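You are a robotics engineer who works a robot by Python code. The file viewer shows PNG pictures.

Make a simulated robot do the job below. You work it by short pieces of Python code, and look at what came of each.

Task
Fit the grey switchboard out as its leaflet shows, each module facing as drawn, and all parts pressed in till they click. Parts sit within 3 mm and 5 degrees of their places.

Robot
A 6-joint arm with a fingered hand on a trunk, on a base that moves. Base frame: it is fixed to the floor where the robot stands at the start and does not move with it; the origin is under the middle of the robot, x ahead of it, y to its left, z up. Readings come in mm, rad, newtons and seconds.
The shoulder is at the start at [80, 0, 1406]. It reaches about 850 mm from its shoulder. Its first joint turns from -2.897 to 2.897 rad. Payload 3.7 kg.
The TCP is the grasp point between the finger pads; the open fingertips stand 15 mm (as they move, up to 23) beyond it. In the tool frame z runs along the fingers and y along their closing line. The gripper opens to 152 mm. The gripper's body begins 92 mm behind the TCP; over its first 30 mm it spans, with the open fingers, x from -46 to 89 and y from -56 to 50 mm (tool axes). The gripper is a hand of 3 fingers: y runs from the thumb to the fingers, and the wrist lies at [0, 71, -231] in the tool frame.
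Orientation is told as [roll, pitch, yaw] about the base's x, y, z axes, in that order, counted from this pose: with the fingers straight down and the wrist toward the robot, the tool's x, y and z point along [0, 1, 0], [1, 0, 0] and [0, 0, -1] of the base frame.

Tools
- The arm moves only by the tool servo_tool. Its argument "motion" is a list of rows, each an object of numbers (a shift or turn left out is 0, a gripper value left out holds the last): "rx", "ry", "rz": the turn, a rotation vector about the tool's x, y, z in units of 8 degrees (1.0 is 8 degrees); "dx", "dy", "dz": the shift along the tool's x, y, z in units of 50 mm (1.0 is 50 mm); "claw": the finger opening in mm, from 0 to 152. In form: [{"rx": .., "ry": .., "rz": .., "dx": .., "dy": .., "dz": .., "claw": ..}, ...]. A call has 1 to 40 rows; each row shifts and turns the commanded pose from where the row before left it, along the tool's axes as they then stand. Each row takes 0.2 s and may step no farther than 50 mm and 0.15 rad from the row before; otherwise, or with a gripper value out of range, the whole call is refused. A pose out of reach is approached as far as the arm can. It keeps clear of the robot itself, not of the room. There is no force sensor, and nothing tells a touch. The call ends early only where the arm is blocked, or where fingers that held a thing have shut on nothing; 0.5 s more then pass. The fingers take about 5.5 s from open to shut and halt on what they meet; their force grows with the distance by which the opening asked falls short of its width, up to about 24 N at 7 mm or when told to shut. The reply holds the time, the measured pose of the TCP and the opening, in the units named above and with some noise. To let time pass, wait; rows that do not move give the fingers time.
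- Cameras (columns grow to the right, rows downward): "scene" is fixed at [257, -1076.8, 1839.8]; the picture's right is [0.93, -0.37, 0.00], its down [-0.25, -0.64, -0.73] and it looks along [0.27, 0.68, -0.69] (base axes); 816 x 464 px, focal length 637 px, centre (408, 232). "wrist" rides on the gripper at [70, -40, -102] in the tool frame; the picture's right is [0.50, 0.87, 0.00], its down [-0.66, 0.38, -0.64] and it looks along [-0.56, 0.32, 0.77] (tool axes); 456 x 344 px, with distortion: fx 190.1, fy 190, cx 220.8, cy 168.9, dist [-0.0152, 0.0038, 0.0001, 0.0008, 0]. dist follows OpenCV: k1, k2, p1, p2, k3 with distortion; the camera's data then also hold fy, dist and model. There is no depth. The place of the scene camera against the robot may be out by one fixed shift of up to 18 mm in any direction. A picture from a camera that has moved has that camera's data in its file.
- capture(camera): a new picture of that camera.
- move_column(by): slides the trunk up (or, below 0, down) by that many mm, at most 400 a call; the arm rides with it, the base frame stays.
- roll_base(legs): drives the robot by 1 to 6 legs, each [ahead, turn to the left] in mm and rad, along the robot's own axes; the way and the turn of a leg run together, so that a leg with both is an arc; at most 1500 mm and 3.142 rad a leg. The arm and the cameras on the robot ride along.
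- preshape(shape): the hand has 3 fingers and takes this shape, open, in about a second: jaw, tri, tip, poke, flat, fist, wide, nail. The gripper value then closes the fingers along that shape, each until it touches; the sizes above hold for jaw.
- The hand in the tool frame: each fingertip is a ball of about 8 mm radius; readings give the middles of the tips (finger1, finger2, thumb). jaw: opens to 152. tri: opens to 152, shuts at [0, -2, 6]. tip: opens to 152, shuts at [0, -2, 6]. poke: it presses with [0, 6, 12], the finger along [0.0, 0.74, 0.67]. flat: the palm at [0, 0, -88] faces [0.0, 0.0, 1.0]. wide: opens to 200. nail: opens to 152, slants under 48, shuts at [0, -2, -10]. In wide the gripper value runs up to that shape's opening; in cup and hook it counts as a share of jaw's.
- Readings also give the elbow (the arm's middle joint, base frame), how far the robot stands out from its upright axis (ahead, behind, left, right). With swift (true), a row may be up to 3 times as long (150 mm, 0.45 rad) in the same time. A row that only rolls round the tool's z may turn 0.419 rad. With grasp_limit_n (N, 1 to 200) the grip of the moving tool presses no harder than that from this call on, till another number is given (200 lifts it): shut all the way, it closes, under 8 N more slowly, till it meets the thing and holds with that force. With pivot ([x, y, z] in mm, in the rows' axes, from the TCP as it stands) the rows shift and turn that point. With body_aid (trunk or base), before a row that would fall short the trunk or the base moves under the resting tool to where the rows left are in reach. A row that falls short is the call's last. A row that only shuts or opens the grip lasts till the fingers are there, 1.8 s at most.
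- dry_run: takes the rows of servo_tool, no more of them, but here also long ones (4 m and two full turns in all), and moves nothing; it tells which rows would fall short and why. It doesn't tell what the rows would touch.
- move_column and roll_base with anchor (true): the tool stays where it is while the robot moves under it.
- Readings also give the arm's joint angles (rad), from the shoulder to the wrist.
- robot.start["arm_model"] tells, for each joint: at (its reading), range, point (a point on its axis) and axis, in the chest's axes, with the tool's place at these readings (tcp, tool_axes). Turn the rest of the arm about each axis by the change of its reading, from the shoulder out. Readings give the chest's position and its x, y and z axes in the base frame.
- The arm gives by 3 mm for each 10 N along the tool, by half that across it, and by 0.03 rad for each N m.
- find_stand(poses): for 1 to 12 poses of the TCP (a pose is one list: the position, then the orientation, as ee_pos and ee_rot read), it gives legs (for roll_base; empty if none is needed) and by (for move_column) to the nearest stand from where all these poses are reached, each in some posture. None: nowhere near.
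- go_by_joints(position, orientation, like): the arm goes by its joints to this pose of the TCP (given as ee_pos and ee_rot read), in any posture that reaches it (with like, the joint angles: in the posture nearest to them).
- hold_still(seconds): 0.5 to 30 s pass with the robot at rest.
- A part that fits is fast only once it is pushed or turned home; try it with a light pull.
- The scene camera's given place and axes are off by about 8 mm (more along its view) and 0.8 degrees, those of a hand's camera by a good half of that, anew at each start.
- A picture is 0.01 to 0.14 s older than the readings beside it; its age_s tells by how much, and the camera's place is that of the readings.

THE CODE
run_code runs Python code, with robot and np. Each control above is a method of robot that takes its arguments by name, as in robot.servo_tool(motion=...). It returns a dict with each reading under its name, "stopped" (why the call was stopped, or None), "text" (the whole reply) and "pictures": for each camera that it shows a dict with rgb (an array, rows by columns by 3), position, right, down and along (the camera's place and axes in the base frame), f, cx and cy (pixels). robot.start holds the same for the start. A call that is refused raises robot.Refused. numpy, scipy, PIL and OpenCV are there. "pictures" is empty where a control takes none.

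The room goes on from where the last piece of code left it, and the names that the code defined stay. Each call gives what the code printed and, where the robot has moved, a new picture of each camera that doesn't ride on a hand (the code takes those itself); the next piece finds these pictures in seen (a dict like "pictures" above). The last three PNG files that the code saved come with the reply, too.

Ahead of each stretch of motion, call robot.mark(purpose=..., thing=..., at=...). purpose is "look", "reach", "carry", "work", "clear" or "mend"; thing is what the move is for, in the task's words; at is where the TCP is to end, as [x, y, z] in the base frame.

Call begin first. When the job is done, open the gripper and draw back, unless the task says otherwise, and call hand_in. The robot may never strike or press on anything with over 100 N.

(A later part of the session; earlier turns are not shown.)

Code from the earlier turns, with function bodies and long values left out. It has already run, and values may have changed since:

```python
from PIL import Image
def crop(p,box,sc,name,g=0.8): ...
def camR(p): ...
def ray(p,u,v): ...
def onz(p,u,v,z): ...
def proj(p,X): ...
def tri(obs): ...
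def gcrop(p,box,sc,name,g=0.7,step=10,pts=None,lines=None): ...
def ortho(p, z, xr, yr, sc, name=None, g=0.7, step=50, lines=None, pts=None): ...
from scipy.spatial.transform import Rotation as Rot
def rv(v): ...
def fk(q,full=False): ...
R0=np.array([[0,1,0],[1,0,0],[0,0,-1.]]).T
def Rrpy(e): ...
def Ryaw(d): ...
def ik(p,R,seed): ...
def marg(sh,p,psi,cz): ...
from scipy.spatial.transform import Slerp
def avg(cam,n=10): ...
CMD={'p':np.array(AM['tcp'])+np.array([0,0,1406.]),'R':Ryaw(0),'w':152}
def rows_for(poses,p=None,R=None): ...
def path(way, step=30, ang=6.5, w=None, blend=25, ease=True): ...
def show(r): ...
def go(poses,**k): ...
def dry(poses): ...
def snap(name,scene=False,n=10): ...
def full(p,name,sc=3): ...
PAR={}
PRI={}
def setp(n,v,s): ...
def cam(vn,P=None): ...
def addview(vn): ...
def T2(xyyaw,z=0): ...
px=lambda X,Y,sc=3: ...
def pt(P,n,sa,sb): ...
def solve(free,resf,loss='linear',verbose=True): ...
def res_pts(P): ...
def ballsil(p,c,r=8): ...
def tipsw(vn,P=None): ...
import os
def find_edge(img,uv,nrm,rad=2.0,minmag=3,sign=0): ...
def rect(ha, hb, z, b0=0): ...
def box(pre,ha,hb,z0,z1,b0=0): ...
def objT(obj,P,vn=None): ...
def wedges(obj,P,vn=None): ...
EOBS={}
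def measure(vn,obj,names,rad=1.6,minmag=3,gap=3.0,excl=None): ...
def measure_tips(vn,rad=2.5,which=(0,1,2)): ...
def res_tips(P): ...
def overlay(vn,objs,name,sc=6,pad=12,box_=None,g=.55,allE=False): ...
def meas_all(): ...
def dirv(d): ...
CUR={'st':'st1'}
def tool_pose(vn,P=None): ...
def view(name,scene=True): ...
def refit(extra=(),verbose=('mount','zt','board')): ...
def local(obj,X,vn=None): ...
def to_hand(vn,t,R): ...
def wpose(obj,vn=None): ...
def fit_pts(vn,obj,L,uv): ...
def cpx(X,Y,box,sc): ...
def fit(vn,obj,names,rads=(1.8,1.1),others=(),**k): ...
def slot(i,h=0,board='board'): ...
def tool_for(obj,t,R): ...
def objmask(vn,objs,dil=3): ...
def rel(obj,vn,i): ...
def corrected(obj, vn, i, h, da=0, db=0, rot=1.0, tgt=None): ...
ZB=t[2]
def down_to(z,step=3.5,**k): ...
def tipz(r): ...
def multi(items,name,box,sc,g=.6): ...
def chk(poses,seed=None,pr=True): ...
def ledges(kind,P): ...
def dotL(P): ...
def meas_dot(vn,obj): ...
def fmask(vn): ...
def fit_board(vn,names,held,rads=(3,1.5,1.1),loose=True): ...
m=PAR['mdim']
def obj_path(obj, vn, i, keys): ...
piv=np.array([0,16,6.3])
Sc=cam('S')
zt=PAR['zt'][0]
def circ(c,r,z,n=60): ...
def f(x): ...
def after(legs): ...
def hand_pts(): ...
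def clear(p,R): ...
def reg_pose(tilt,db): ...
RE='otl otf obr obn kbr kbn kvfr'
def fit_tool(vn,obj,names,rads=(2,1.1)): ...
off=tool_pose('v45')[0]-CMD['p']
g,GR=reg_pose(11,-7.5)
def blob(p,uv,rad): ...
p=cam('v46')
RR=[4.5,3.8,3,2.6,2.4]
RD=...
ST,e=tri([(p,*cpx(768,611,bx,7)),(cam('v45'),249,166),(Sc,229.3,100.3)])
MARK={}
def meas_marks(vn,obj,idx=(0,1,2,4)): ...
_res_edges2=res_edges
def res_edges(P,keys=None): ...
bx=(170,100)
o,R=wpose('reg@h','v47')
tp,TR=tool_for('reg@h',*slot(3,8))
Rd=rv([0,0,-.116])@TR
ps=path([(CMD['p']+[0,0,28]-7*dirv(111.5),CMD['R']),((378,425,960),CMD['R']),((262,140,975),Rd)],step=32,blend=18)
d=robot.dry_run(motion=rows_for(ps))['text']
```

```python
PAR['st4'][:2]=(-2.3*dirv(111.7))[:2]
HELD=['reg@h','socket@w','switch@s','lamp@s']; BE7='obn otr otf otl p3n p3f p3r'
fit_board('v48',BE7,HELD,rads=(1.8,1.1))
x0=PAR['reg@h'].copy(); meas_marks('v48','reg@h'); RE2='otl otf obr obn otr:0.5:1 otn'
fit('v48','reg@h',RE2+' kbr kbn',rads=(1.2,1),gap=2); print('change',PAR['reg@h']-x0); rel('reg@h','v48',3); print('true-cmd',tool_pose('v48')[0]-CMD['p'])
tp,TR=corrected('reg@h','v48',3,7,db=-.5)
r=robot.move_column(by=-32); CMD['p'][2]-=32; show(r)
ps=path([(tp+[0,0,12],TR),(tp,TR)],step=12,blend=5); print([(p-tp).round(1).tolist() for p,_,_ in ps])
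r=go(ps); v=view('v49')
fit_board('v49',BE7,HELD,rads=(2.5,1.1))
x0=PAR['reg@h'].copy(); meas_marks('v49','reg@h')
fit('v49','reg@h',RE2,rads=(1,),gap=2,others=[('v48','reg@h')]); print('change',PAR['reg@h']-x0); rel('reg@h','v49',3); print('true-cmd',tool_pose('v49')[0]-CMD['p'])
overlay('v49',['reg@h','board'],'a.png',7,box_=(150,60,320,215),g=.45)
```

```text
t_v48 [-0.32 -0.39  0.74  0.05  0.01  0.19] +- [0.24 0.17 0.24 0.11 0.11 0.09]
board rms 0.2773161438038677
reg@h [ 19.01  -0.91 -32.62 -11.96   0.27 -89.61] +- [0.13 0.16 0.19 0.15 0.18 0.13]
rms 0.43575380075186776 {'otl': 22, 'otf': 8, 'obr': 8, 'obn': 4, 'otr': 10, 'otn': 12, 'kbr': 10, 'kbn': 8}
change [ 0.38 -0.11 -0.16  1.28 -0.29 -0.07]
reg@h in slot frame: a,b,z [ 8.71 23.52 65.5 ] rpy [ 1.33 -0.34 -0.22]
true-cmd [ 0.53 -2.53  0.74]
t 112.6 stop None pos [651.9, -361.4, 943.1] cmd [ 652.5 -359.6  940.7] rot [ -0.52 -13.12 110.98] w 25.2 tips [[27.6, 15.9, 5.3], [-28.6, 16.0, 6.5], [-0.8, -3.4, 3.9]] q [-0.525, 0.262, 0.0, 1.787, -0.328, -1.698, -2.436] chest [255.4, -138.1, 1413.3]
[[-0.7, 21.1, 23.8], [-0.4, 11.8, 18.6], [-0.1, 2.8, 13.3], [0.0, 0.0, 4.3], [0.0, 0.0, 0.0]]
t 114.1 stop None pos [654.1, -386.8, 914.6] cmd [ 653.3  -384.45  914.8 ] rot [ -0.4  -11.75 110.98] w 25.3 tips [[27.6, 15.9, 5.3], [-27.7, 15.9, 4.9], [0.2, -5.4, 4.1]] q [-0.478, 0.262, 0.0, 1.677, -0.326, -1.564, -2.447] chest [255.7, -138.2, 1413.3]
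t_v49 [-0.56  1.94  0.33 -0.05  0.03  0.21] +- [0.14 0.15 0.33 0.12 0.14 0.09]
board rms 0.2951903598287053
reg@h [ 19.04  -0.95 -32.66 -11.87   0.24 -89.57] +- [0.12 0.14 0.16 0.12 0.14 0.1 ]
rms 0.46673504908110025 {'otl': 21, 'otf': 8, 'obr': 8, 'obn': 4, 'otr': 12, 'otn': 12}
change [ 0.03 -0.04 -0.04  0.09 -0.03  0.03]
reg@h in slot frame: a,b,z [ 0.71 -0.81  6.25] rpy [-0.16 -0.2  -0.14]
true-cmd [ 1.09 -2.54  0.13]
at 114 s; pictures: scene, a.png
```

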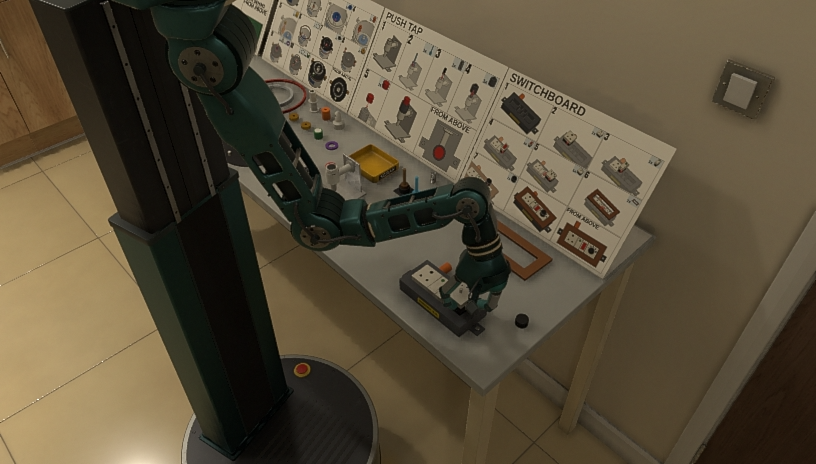

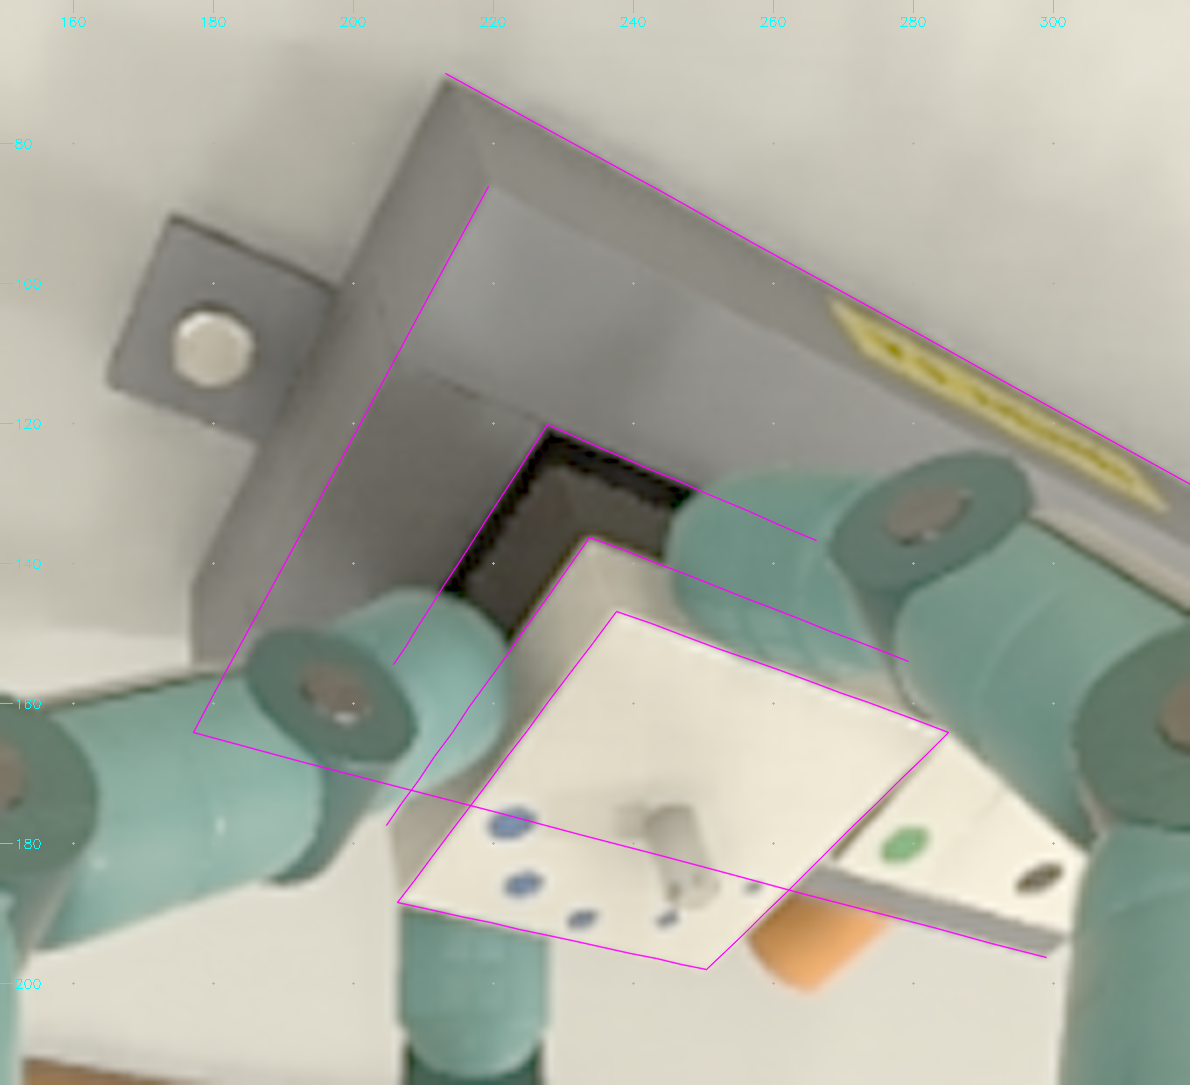

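```python
BE8='obn otr obr:0.7:1 otf ovfr'
tp,TR=corrected('reg@h','v49',3,1.5,rot=0,db=-.2,da=.1)
r=go(path([(tp,TR)],step=3)); v=view('v50')
fit_board('v50',BE8+' p3n p3r',HELD,rads=(2.5,1.1))
meas_marks('v50','reg@h'); fit('v50','reg@h',RE2,rads=(1,),gap=2,others=[('v48','reg@h'),('v49','reg@h')]); d,e=rel('reg@h','v50',3); print('true-cmd',tool_pose('v50')[0]-CMD['p'])
overlay('v50',['reg@h','board'],'a.png',7,box_=(150,60,320,215),g=.45)
if max(abs(d[0]),abs(d[1]))<0.75 and d[2]>0.3:
    r=go(obj_path('reg@h','v50',3,[(0,-.1,0.5,1),(0,-.1,-1.5,1),(0,-.1,-4,1),(0,-.5,-7.5,1),(0,-.6,-11.5,1)])); v=view('v51')
    fit_board('v51',BE8,HELD,rads=(2.5,1.1))
    setp('reg@h2',PAR['reg@h'],[1.5,.6,1.5,3,.8,.8]); meas_marks('v51','reg@h2')
    fit('v51','reg@h2',RE2,rads=(2,1.),gap=2); rel('reg@h2','v51',3); t,Rb=slot(3); print('true-cmd',tool_pose('v51')[0]-CMD['p'],'tips',(tipsw('v51')-t)@Rb)
    overlay('v51',['reg@h2','board'],'b.png',7,box_=(150,60,320,215),g=.45)
```

```text
t 115.0 stop None pos [653.4, -386.0, 911.2] cmd [ 652.51 -384.11  910.05] rot [ -0.29 -11.75 110.98] w 24.9 tips [[27.6, 15.9, 5.3], [-28.7, 16.0, 6.3], [0.2, -5.4, 4.1]] q [-0.478, 0.255, 0.0, 1.67, -0.326, -1.552, -2.442] chest [255.6, -138.1, 1413.3]
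t_v50 [-0.97  1.95 -0.66  0.07  0.02  0.17] +- [0.16 0.12 0.31 0.1  0.14 0.09]
board rms 0.2946767642357236
reg@h [ 19.11  -0.91 -32.62 -11.58   0.28 -89.54] +- [0.11 0.13 0.14 0.11 0.12 0.08]
rms 0.5708962487062076 {'otl': 23, 'otf': 8, 'obr': 8, 'obn': 4, 'otr': 12, 'otn': 12}
reg@h in slot frame: a,b,z [-0.09  0.47  1.96] rpy [ 0.24 -0.11 -0.11]
true-cmd [ 0.77 -2.07  0.5 ]
t 116.5 stop None pos [654.8, -387.7, 900.1] cmd [ 652.99 -385.08  896.59] rot [ -0.4  -11.75 110.98] w 25.0 tips [[28.1, 16.2, 5.1], [-28.1, 16.5, 4.4], [0.4, -5.5, 5.0]] q [-0.473, 0.255, 0.0, 1.63, -0.325, -1.511, -2.431] chest [254.6, -137.3, 1413.6]
t_v51 [-0.18 -1.94  0.19  0.    0.    0.18] +- [0.15 0.19 0.32 0.13 0.15 0.1 ]
board rms 0.32347946899821584
reg@h2 [ 20.91  -0.89 -31.54  -7.43   0.33 -89.68] +- [0.22 0.25 0.26 0.21 0.22 0.14]
rms 0.3908496749630646 {'otl': 22, 'otf': 9, 'obr': 8, 'obn': 4, 'otr': 9, 'otn': 15}
reg@h2 in slot frame: a,b,z [-0.08 -4.03 -6.9 ] rpy [ 4.32 -0.13 -0.25]
true-cmd [ 2.48 -6.7   3.7 ] tips [[-29.34 -13.7   17.83]
 [ 26.85 -14.16  18.96]
 [ -1.85 -35.27  13.7 ]]
at 116 s; pictures: scene, a.png, b.png
```

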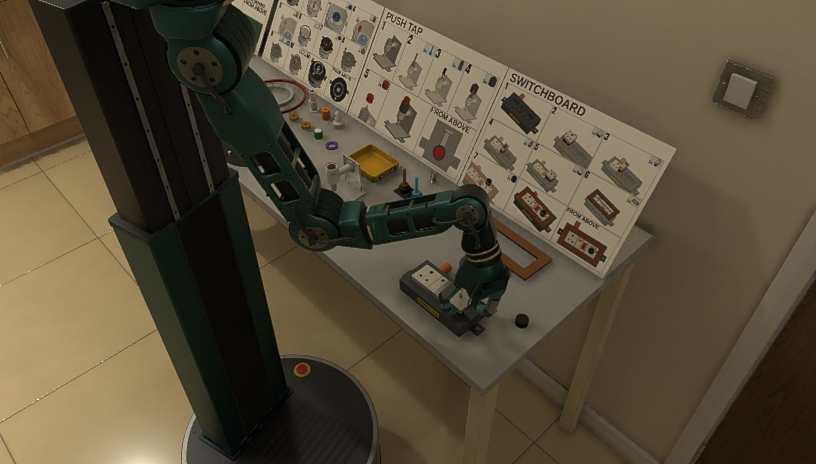

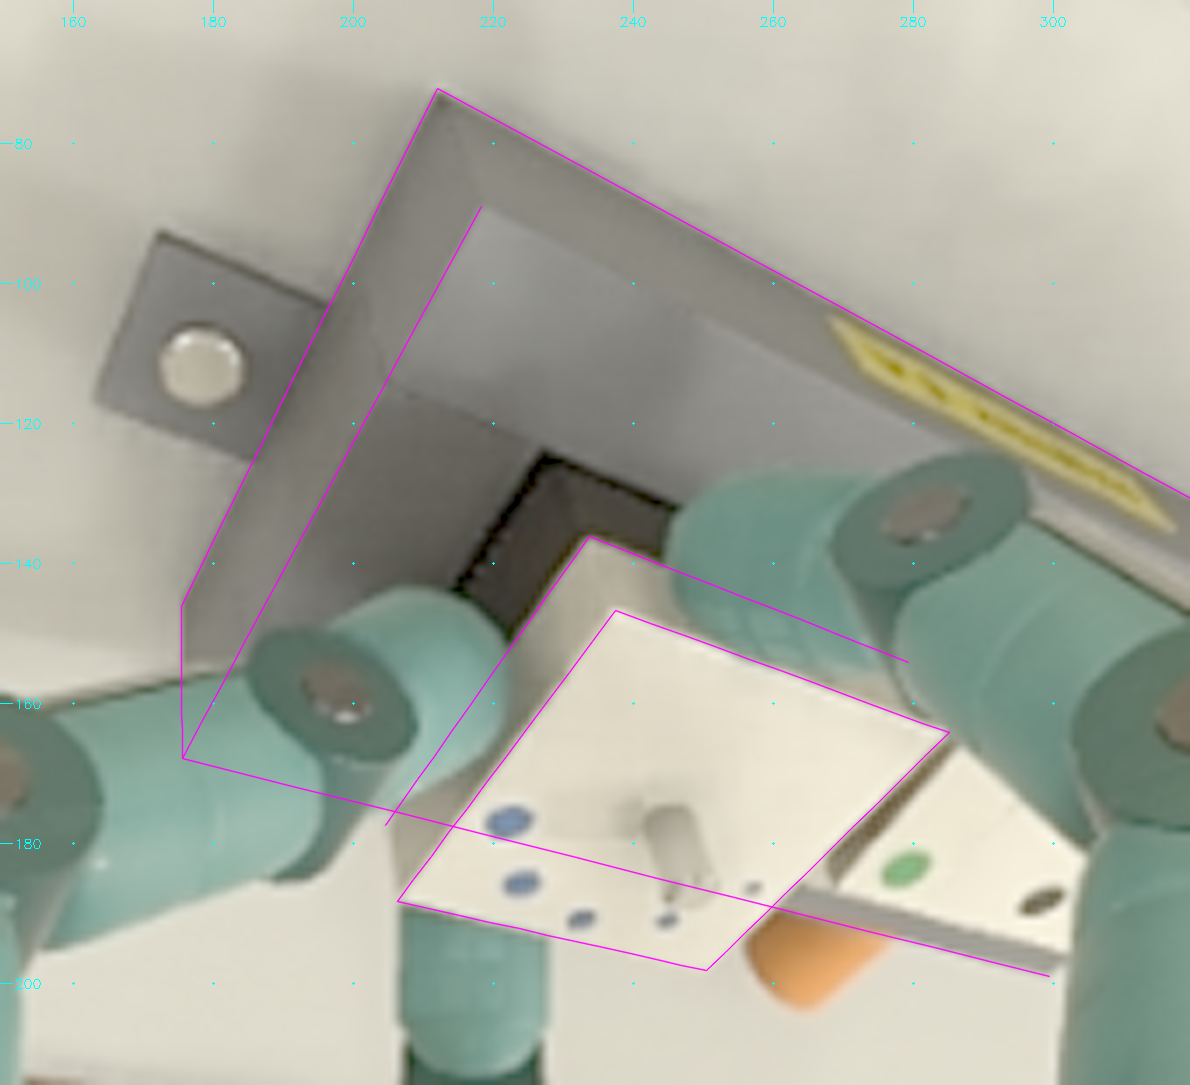

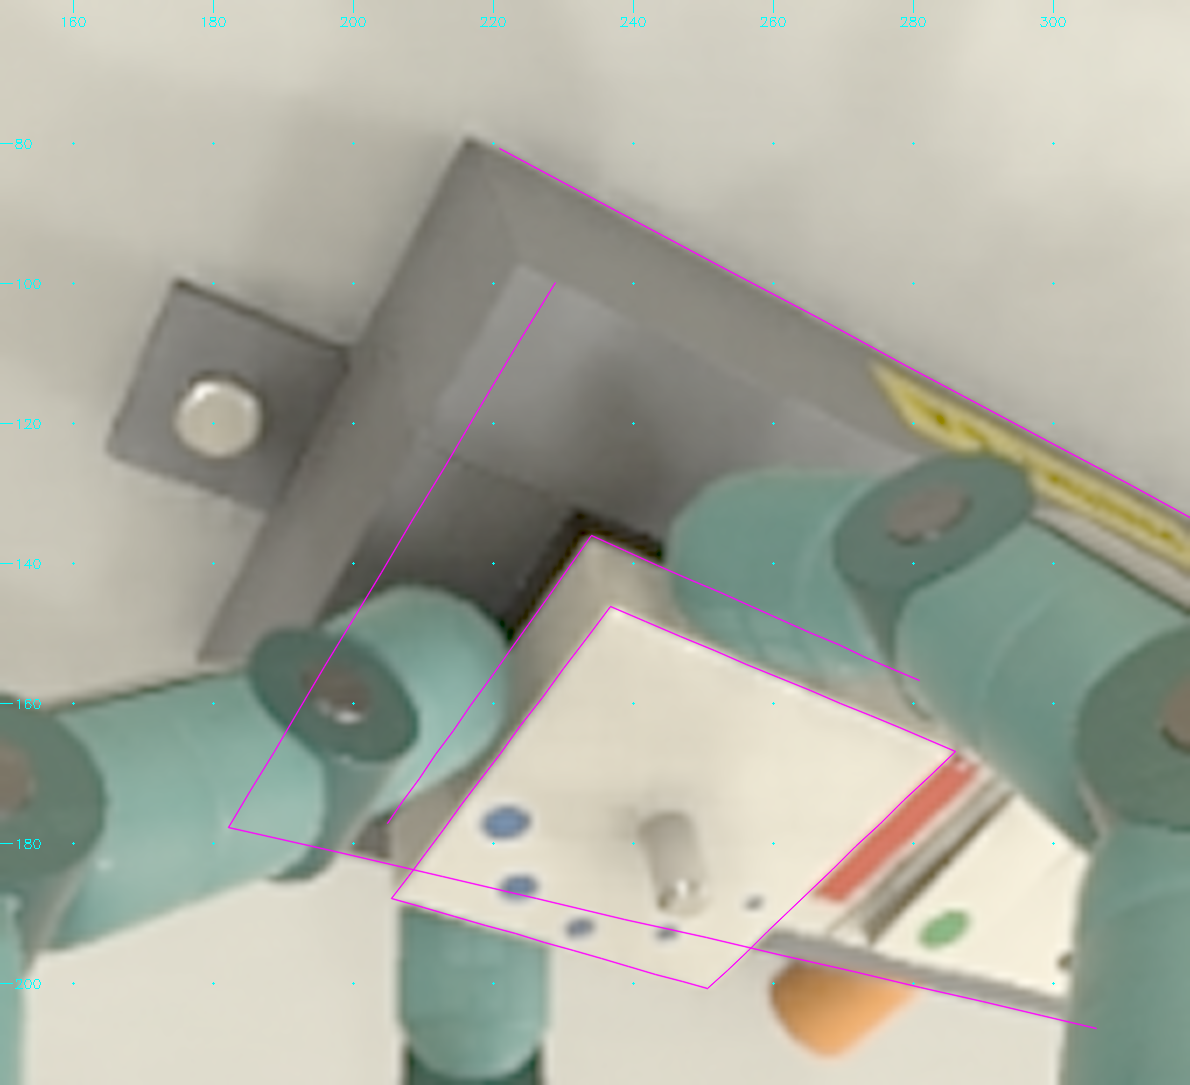

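```python
PAR['t_v51'][:]=PAR['t_v50']; fit_board('v51',BE8,HELD,rads=(2,1.1)); rel('reg@h2','v51',3)
robot.mark(purpose='work',thing='regulator module',at=[t[0],t[1],ZB+28])
P0=CMD['p']+CMD['R']@piv; sl=Slerp([0,1],Rot.from_matrix([CMD['R'],Ryaw(111.3)])); ps=[]
for s in (.25,.65,1):
    R=sl(s).as_matrix(); ps.append((P0+[0,0,2.5*s]-R@piv,R,76 if s>.3 else None))
ps.append((ps[-1][0],ps[-1][1],72))
r=go(ps); v=view('v52'); PAR['t_v52'][:]=PAR['t_v50']
o,R=wpose('reg@h2','v51'); setp('reg@w',np.r_[o,Rot.from_matrix(R).as_euler('xyz',degrees=True)],[.7,.7,3,4,2,1])
fit_board('v52','obn otr otf',['reg@w','socket@w','switch@s','lamp@s'],rads=(2.2,1.1))
overlay('v52',['reg@w','board'],'b.png',7,box_=(150,60,320,215),g=.45)
```

```text
t_v51 [-1.64  1.85  0.    0.06  0.03  0.19] +- [0.14 0.13 0.28 0.11 0.14 0.09]
board rms 0.2701105660882052
reg@h2 in slot frame: a,b,z [-0.04  0.06 -7.05] rpy [ 4.38 -0.13 -0.24]
t 118.6 stop None pos [653.0, -386.1, 903.8] cmd [ 652.71 -384.16  902.52] rot [ -0.23   0.11 111.38] w 79.9 tips [[45.1, 25.8, 4.9], [-44.4, 26.5, 6.2], [-0.2, -44.4, 5.9]] q [-0.574, 0.147, 0.0, 1.759, -0.508, -1.415, -2.342] chest [257.4, -138.1, 1414.5]
t_v52 [-1.28  1.76 -0.01 -0.03 -0.    0.03] +- [0.14 0.11 0.27 0.13 0.15 0.12]
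board rms 0.3124004897438829
at 119 s; pictures: scene, b.png
```

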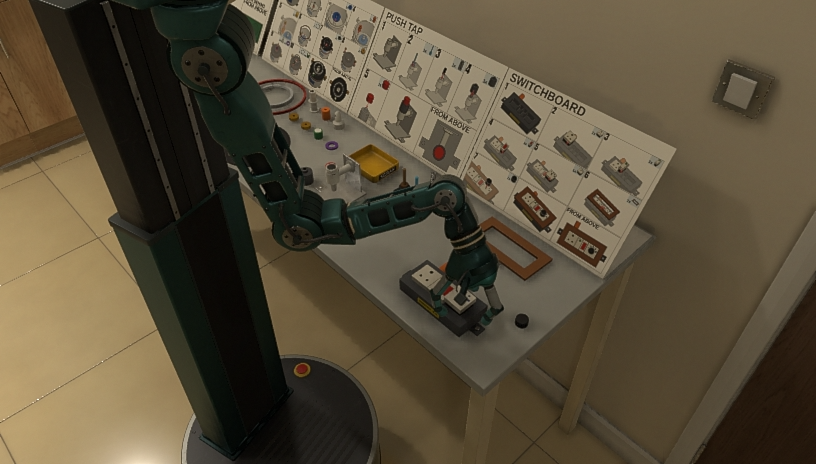

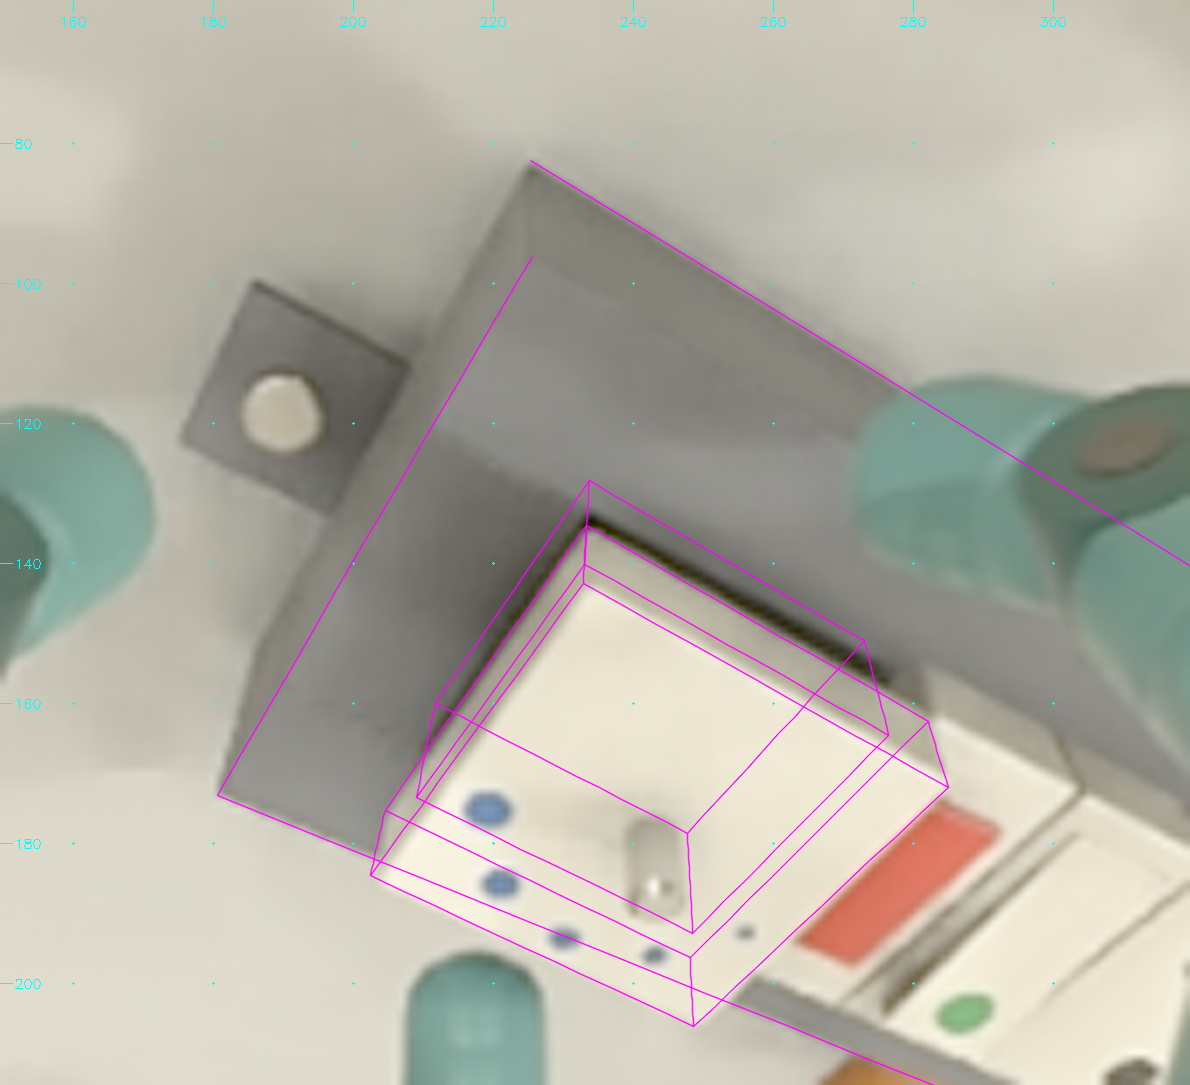

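```python
meas_marks('v52','reg@w',(0,1,2,3,4)); fit('v52','reg@w','otf obr obn otr otn otl:0.78:1',rads=(1.6,1),gap=2); rel('reg@w','v52',3)
E=wedges('reg@w',PAR); print('left lower plate edge',(E['obl']-t)@Rb)
measure('v52','lamp@s','rbn rtl rtf otf otn',rad=1.3,gap=2,excl=objmask('v52',['reg@w'])); measure('v48','lamp@s','rbn rbr rtl rtf otn otr obr obn',rad=1.1,gap=2,excl=objmask('v48',['reg@h'])); measure('S_v43','lamp@s','otf otr otn obr obn',rad=.9,gap=2)
solve(['lamp@s'],lambda P:res_edges(P,[k for k in EOBS if k[1]=='lamp@s'])); rel('lamp@s',None,2); print('lamp right top edge',(wedges('lamp@s',PAR)['otr']-t)@Rb)
ims=[]
for vn,ob in (('v52','reg@w'),('v51','reg@h2'),('v49','reg@h')):
    p=cam(vn); T=objT(ob,PAR,vn); u,v_=proj(p,T([0,0,37]))[0].astype(int)
    gcrop(p,(u-13,v_-15,u+13,v_+15),18,'t.png',g=1.5,step=0,lines=[proj(p,T(circ([0,0],3,z))) for z in (30.85,44.85)]); ims.append(np.array(Image.open('t.png')))
os.remove('t.png'); Image.fromarray(np.hstack(ims)).save('a.png'); print('true-cmd',tool_pose('v52')[0]-CMD['p'])
```

```text
reg@w [ 645.69 -362.39  873.46    3.08   -1.43   21.41] +- [0.22 0.24 0.23 0.23 0.28 0.14]
rms 0.31303885148130167 {'otf': 22, 'obr': 24, 'obn': 26, 'otr': 25, 'otn': 28, 'otl': 4}
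reg@w in slot frame: a,b,z [ 0.34  0.01 -7.1 ] rpy [ 3.08 -1.43 -0.3 ]
left lower plate edge [[-22.38  21.09  12.81]
 [ 22.26  20.86  13.93]]
lamp@s [ 633.36 -331.2   861.13   -0.5    -0.51   21.52] +- [0.19 0.3  0.19 0.46 0.26 0.27]
lamp@s in slot frame: a,b,z [  0.42  -0.11 -19.43] rpy [-0.5  -0.51 -0.19]
lamp right top edge [[ 22.44  22.9   11.7 ]
 [-22.21  23.04  11.3 ]]
true-cmd [-0.14 -2.32  1.27]
at 119 s; pictures: a.png
```

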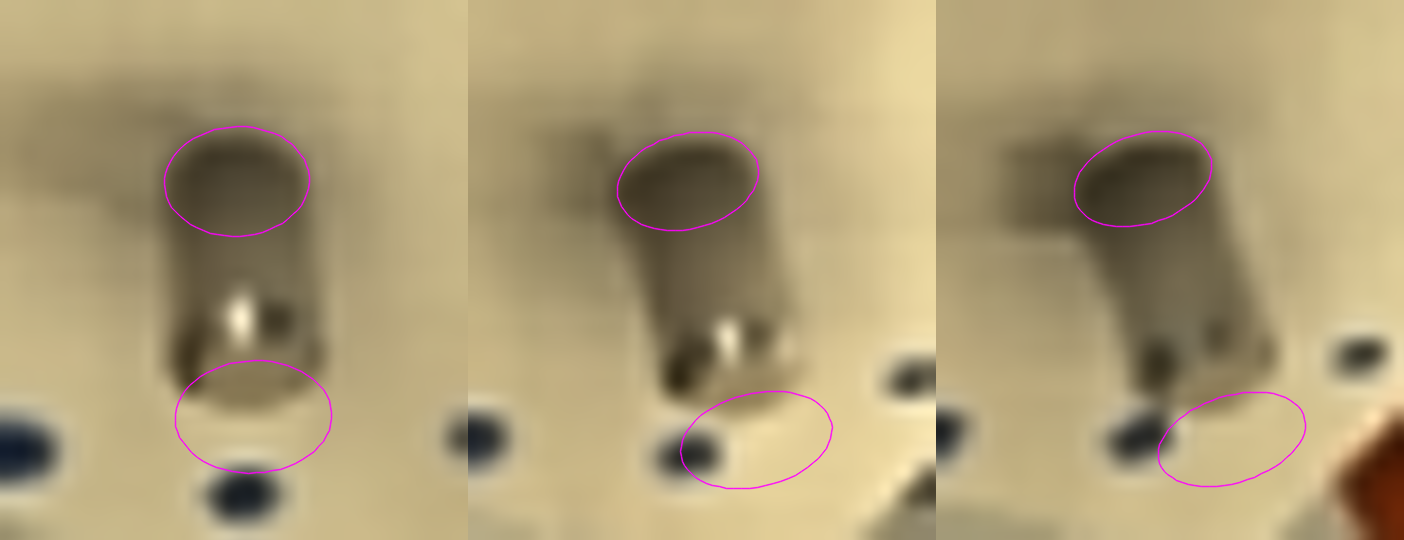

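```python
off=tool_pose('v52')[0]-CMD['p']; c=t-off-0.7*Rb[:,1]-0.3*Rb[:,0]; p=CMD['p'].copy(); Rz=Ryaw(111.5)
r=go([(p+[0,0,13],CMD['R'],None),(np.r_[.6*p[:2]+.4*c[:2],925],Rz,None),(np.r_[c[:2],928],Rz,50),(np.r_[c[:2],928],Rz,17)])
v=view('v53'); z0=r['ee_pos'][2]-CMD['p'][2]; print('free offset',z0)
setp('reg@s',np.r_[t+[0,0,-19.4],0,0,21.7],[.7,.7,6,1,1,1])
multi([('v53',[])],'a.png',(160,90,290,210),7)
```

```text
t 121.1 stop None pos [645.8, -364.3, 929.4] cmd [ 645.5  -360.97  928.  ] rot [ -0.23   0.11 111.38] w 15.2 tips [[12.2, 7.2, 5.1], [-12.5, 7.4, 4.6], [-0.3, -15.2, 5.6]] q [-0.632, 0.126, 0.0, 1.885, -0.531, -1.532, -2.347] chest [257.4, -138.1, 1414.5]
free offset 1.3999999999999773
at 121 s; pictures: scene, a.png
```

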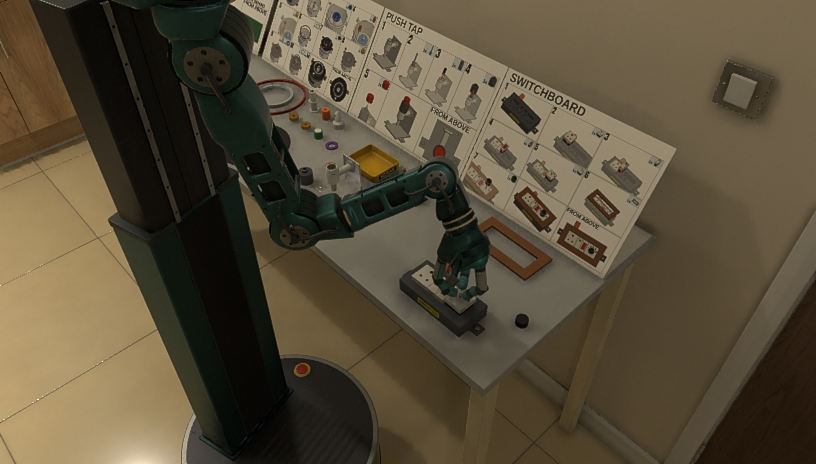

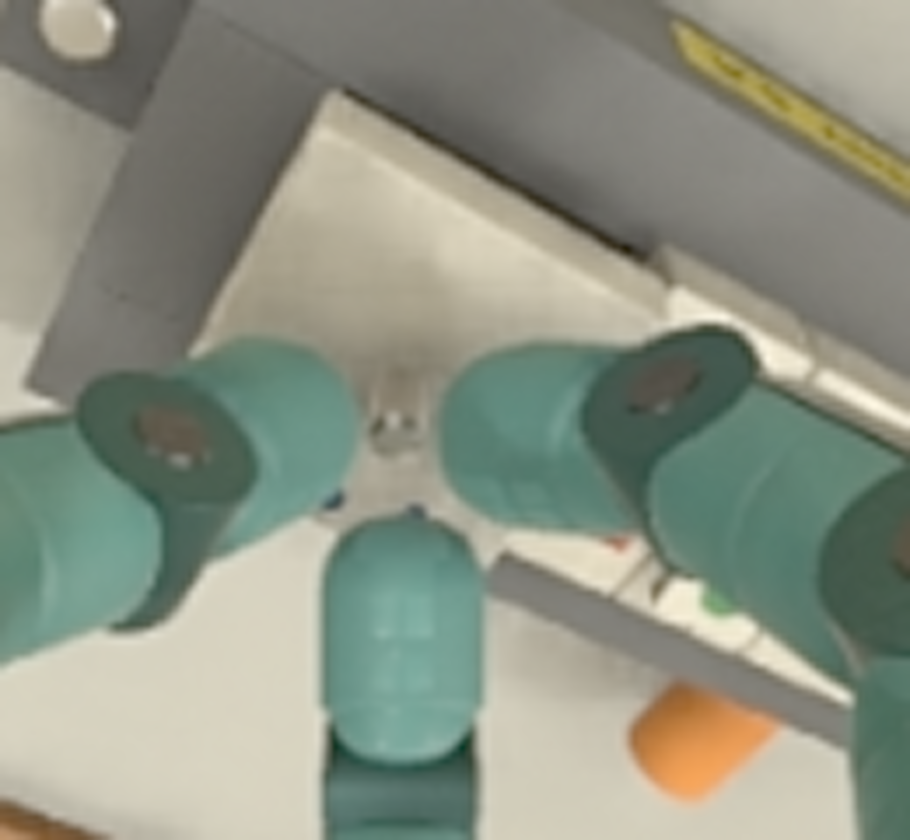

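```python
r=down_to(912,3.2); gv=r['ee_pos'][2]-CMD['p'][2]-z0; print('tips over board',tipz(r)-ZB,'give',gv); v=view('v54')
if gv<6:
    r=down_to(897,3.0); print('tips over board',tipz(r)-ZB,'give',r['ee_pos'][2]-CMD['p'][2]-z0); v=view('v55')
    multi([('S_v54',[]),('S_v55',['reg@s']),('S_v55',[])],'b.png',(432,275,482,325),11)
    multi([('v54',[]),('v55',[])],'a.png',(160,90,290,210),6)
```

```text
t 122.6 stop None pos [645.4, -361.6, 915.5] cmd [ 645.5  -360.97  912.  ] rot [ -0.29   0.17 111.33] w 16.9 tips [[14.2, 8.0, 6.0], [-14.1, 8.5, 6.7], [0.5, -16.9, 5.8]] q [-0.637, 0.113, 0.0, 1.843, -0.532, -1.491, -2.318] chest [255.3, -137.5, 1414.4]
tips over board [28.84 28.28 29.18] give 2.1000000000000227
t 123.9 stop None pos [646.0, -360.4, 909.0] cmd [ 645.5  -360.97  897.  ] rot [ -0.57   0.57 111.33] w 18.0 tips [[14.2, 8.0, 6.0], [-14.1, 8.5, 6.7], [-0.8, -15.9, 5.2]] q [-0.635, 0.11, 0.0, 1.819, -0.536, -1.457, -2.302] chest [253.5, -136.4, 1414.6]
tips over board [22.21 21.79 23.4 ] give 10.600000000000023
at 124 s; pictures: scene, b.png, a.png
```

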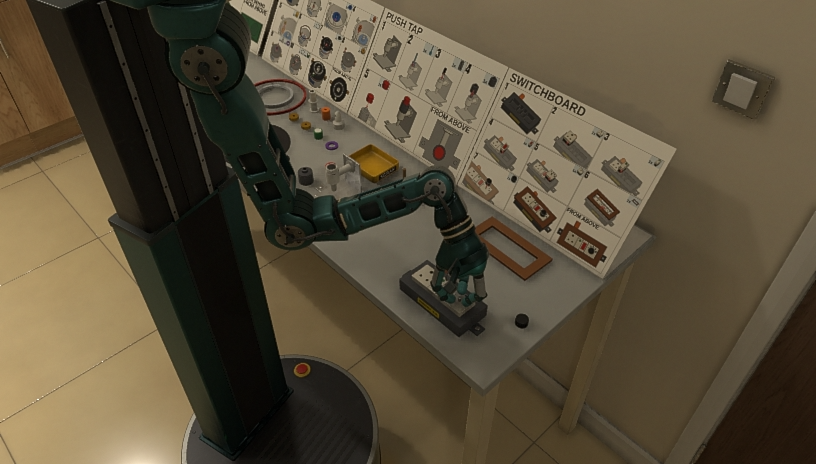

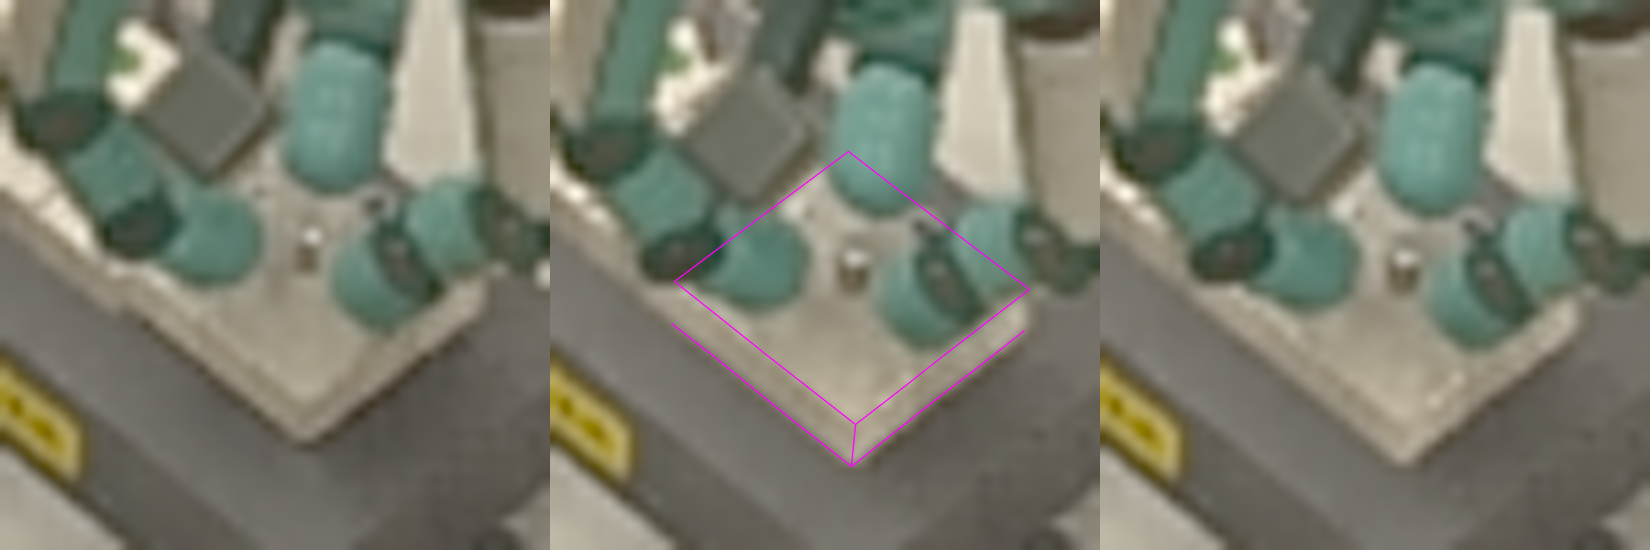

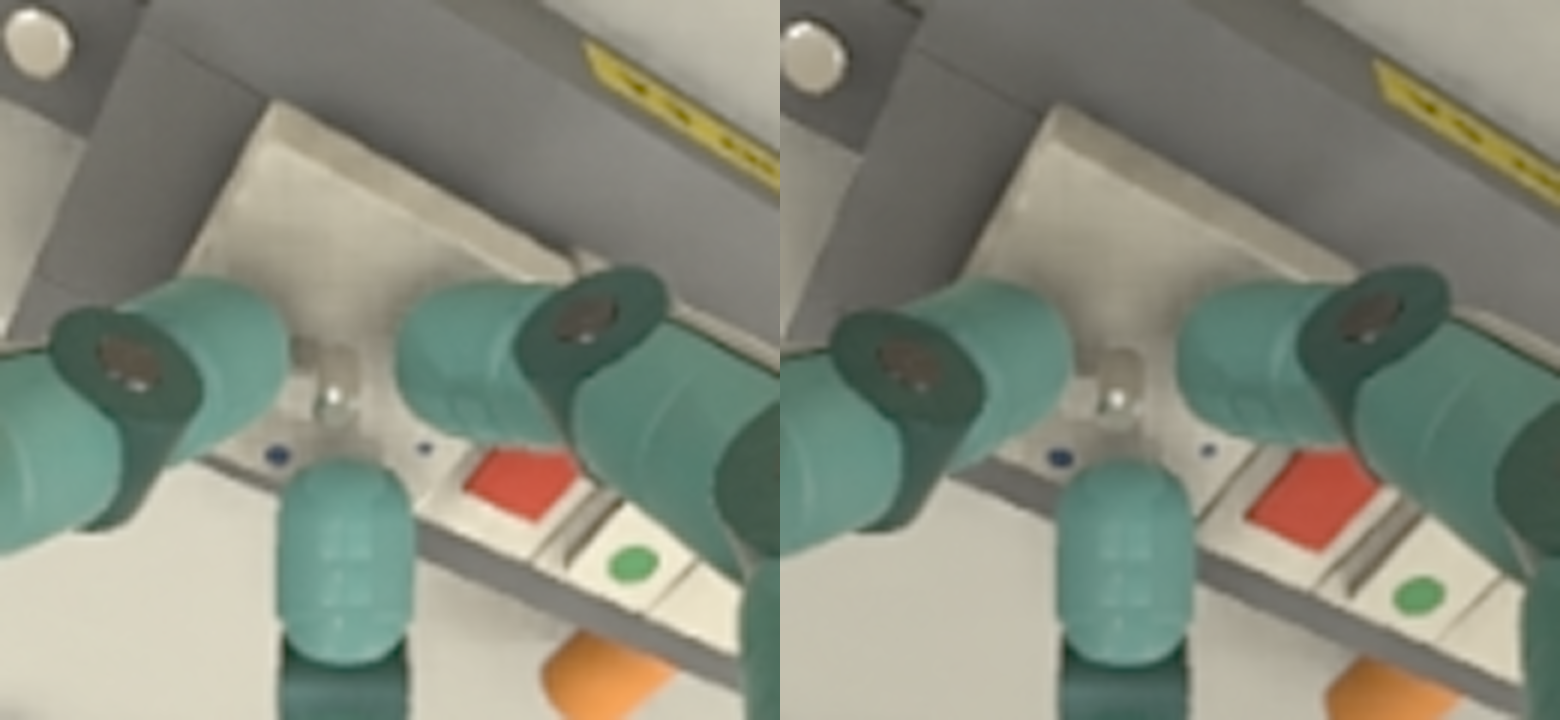

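```python
fr=PAR['frame']; psi=fr[2]+120; g=np.array([fr[0],fr[1],867.])+17.6*dirv(fr[2]); off=np.array([0,-2.2,1.3])
robot.mark(purpose='reach',thing='brown frame',at=g.tolist())
ps=path([((645.5,-361,944),112),(g-off+[-30,-16,66],psi),(g-off+[-3,-1,36],psi)],step=22,blend=18)
ps=[(p,R,144 if i>=1 else None) for i,(p,R,w) in enumerate(ps)]
ex=ps+[(g-off+[0,0,-4],Ryaw(psi),None)]; chk(ex); d=robot.dry_run(motion=rows_for(ex))['text']; print(len(ps),d)
if d.startswith('every'):
    r=go(ps)
```

```text
5:31 5:27 5:25 5:25 5:26 5:28 5:29 5:31 5:33 6:34 6:34 6:34 6:35 6:39 6:40 3:43
15 every row is in reach
fingertips at the last pose, as now bent (base frame): [[826.0, -232.0, 857.0], [844.0, -210.0, 857.0], [853.0, -236.0, 857.0]]
t 127.4 stop None pos [838.9, -226.1, 901.4] cmd [ 838.01 -225.72  901.7 ] rot [  0.     0.   139.69] w 142.8 tips [[68.9, 40.1, 6.3], [-69.0, 40.0, 5.9], [-0.2, -81.5, 5.8]] q [-0.97, 0.585, 0.0, 1.058, -0.501, -1.143, -2.302] chest [257.0, -137.6, 1414.2]
at 127 s; pictures: scene
```

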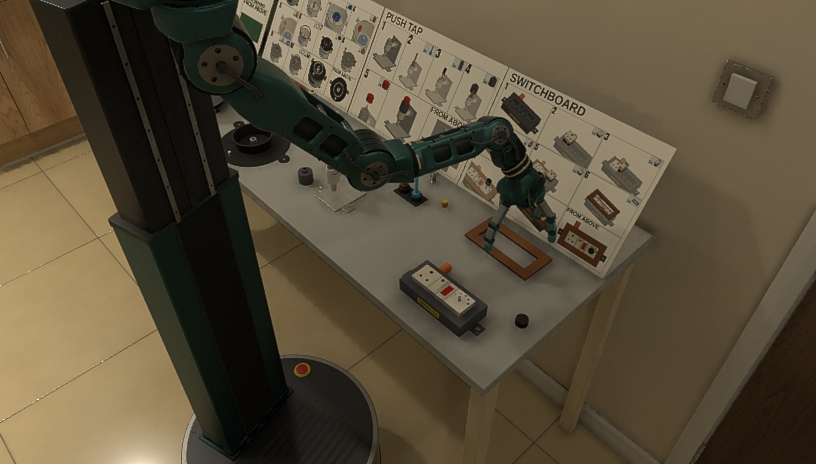

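```python
v=view('v56'); p=cam('v56')
overlay('v56',['frame'],'a.png',3,box_=(0,0,456,344),g=.7)
multi([('S_v56',['reg@s']),('S_v56',[])],'b.png',(400,255,490,335),9)
print('leaflet foot in frame axes',local('frame',onz(Sc,603,278.5,zt)),local('frame',onz(Sc,457,185,zt)))
```

```text
leaflet foot in frame axes [  85.48 -193.98    0.  ] [ 66.79 226.79   0.  ]
at 127 s; pictures: a.png, b.png
```

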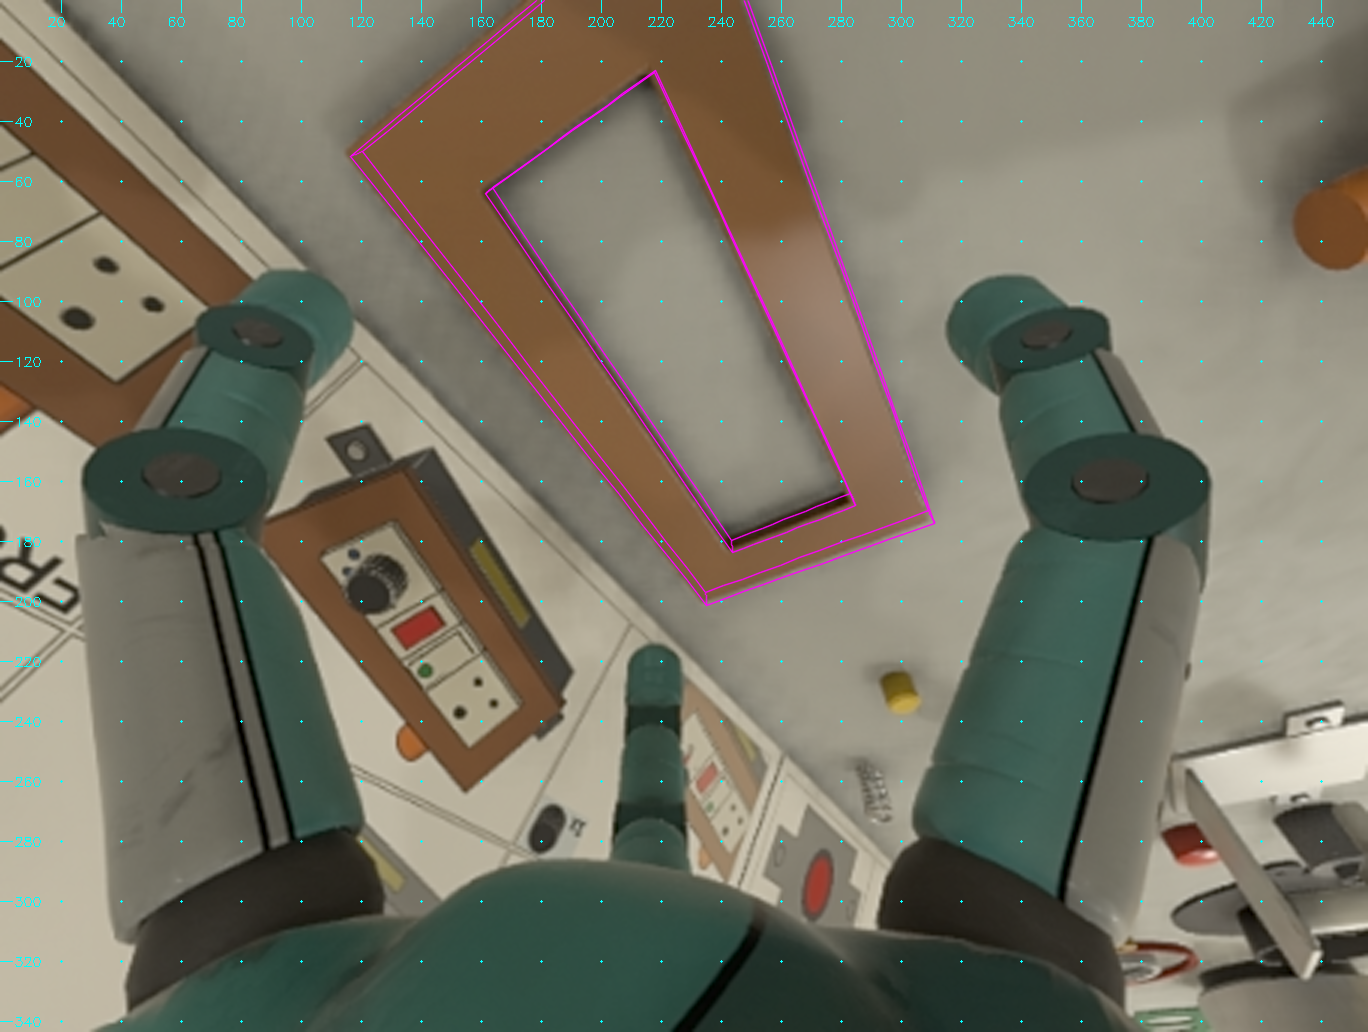

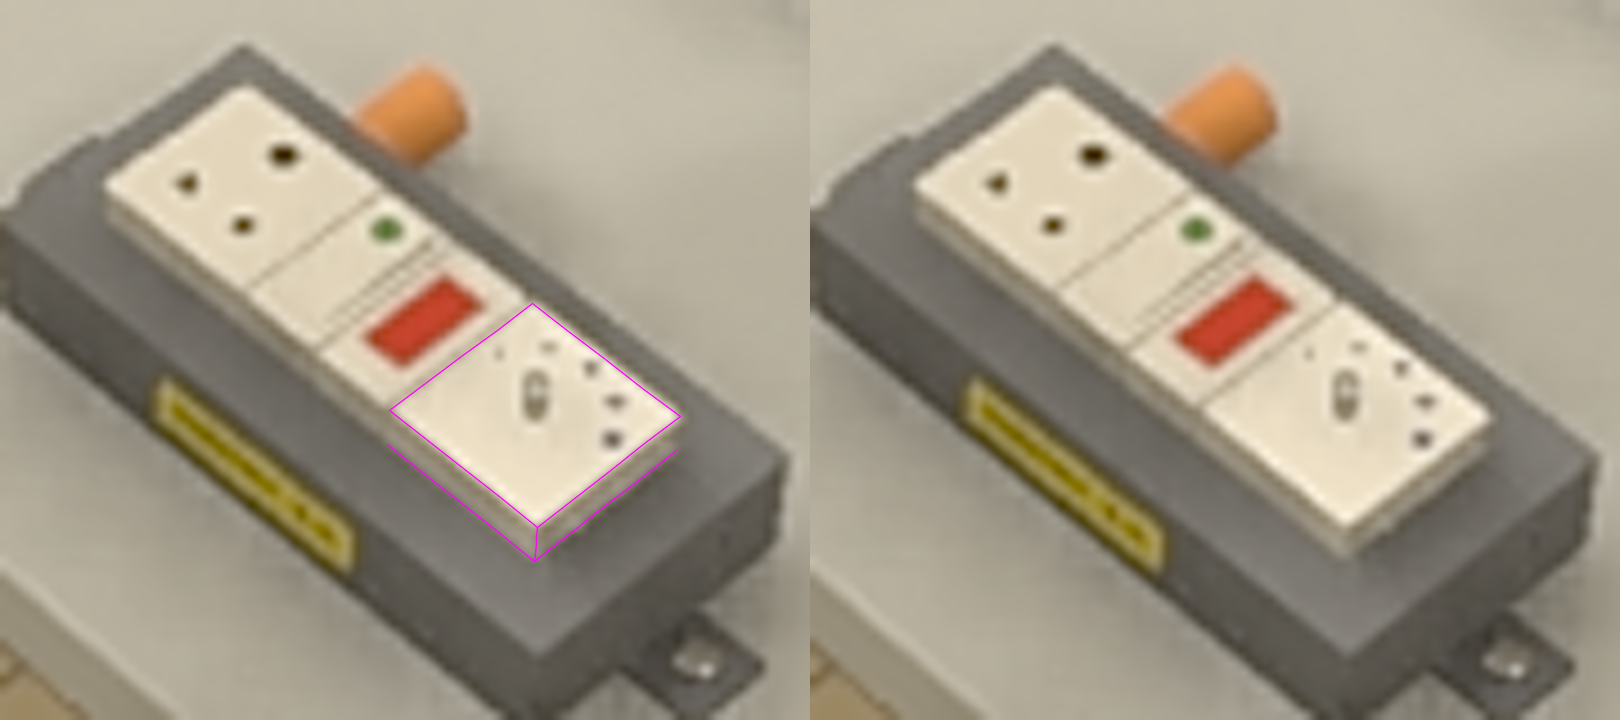

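```python
FE='otf otl otr otn ibl ibf itn itr'
fit_tool('v56','frame',FE,rads=(2.5,1.1)); off=tool_pose('v56')[0]-CMD['p']; print('true-cmd',off)
tp,Rt=tool_pose('v56'); print(Rot.from_matrix(Rt@R0.T).as_euler('xyz',degrees=True))
gcrop(cam('v56'),(80,135,210,295),8,'b.png',step=0,g=.7)
g[2]=866.3; dR=Ryaw(psi)@Rt.T
r=go(path([(g-off,dR@CMD['R'])],step=9)); v=view('v57'); PAR['t_v57'][:]=PAR['t_v56']
fit_tool('v57','frame',FE,rads=(2.5,1.1)); print('true-cmd',tool_pose('v57')[0]-CMD['p'],local('frame',tipsw('v57')))
overlay('v57',['frame'],'a.png',4,box_=(60,0,400,260),g=.7)
```

```text
t_v56 [-1.3   0.86  0.46  0.06  0.07 -0.02] +- [0.12 0.1  0.11 0.1  0.12 0.06]
true-cmd [ 0.44 -1.65  0.16]
[ -0.    -0.09 139.66]
t 128.8 stop None pos [840.7, -226.5, 867.0] cmd [ 840.57 -225.27  866.14] rot [  0.11   0.   139.8 ] w 142.8 tips [[68.9, 40.1, 6.3], [-69.0, 40.0, 5.9], [-0.2, -81.5, 5.8]] q [-0.97, 0.613, 0.0, 0.873, -0.543, -1.005, -2.213] chest [257.1, -137.7, 1414.2]
t_v57 [-1.47  1.47  0.2   0.04 -0.02 -0.09] +- [0.06 0.05 0.07 0.08 0.11 0.05]
true-cmd [-0.49 -1.9   1.06] [[-63.09   0.08  11.54]
 [ 56.15  69.35  11.76]
 [ 57.8  -70.26  11.92]]
at 129 s; pictures: scene, b.png, a.png
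```

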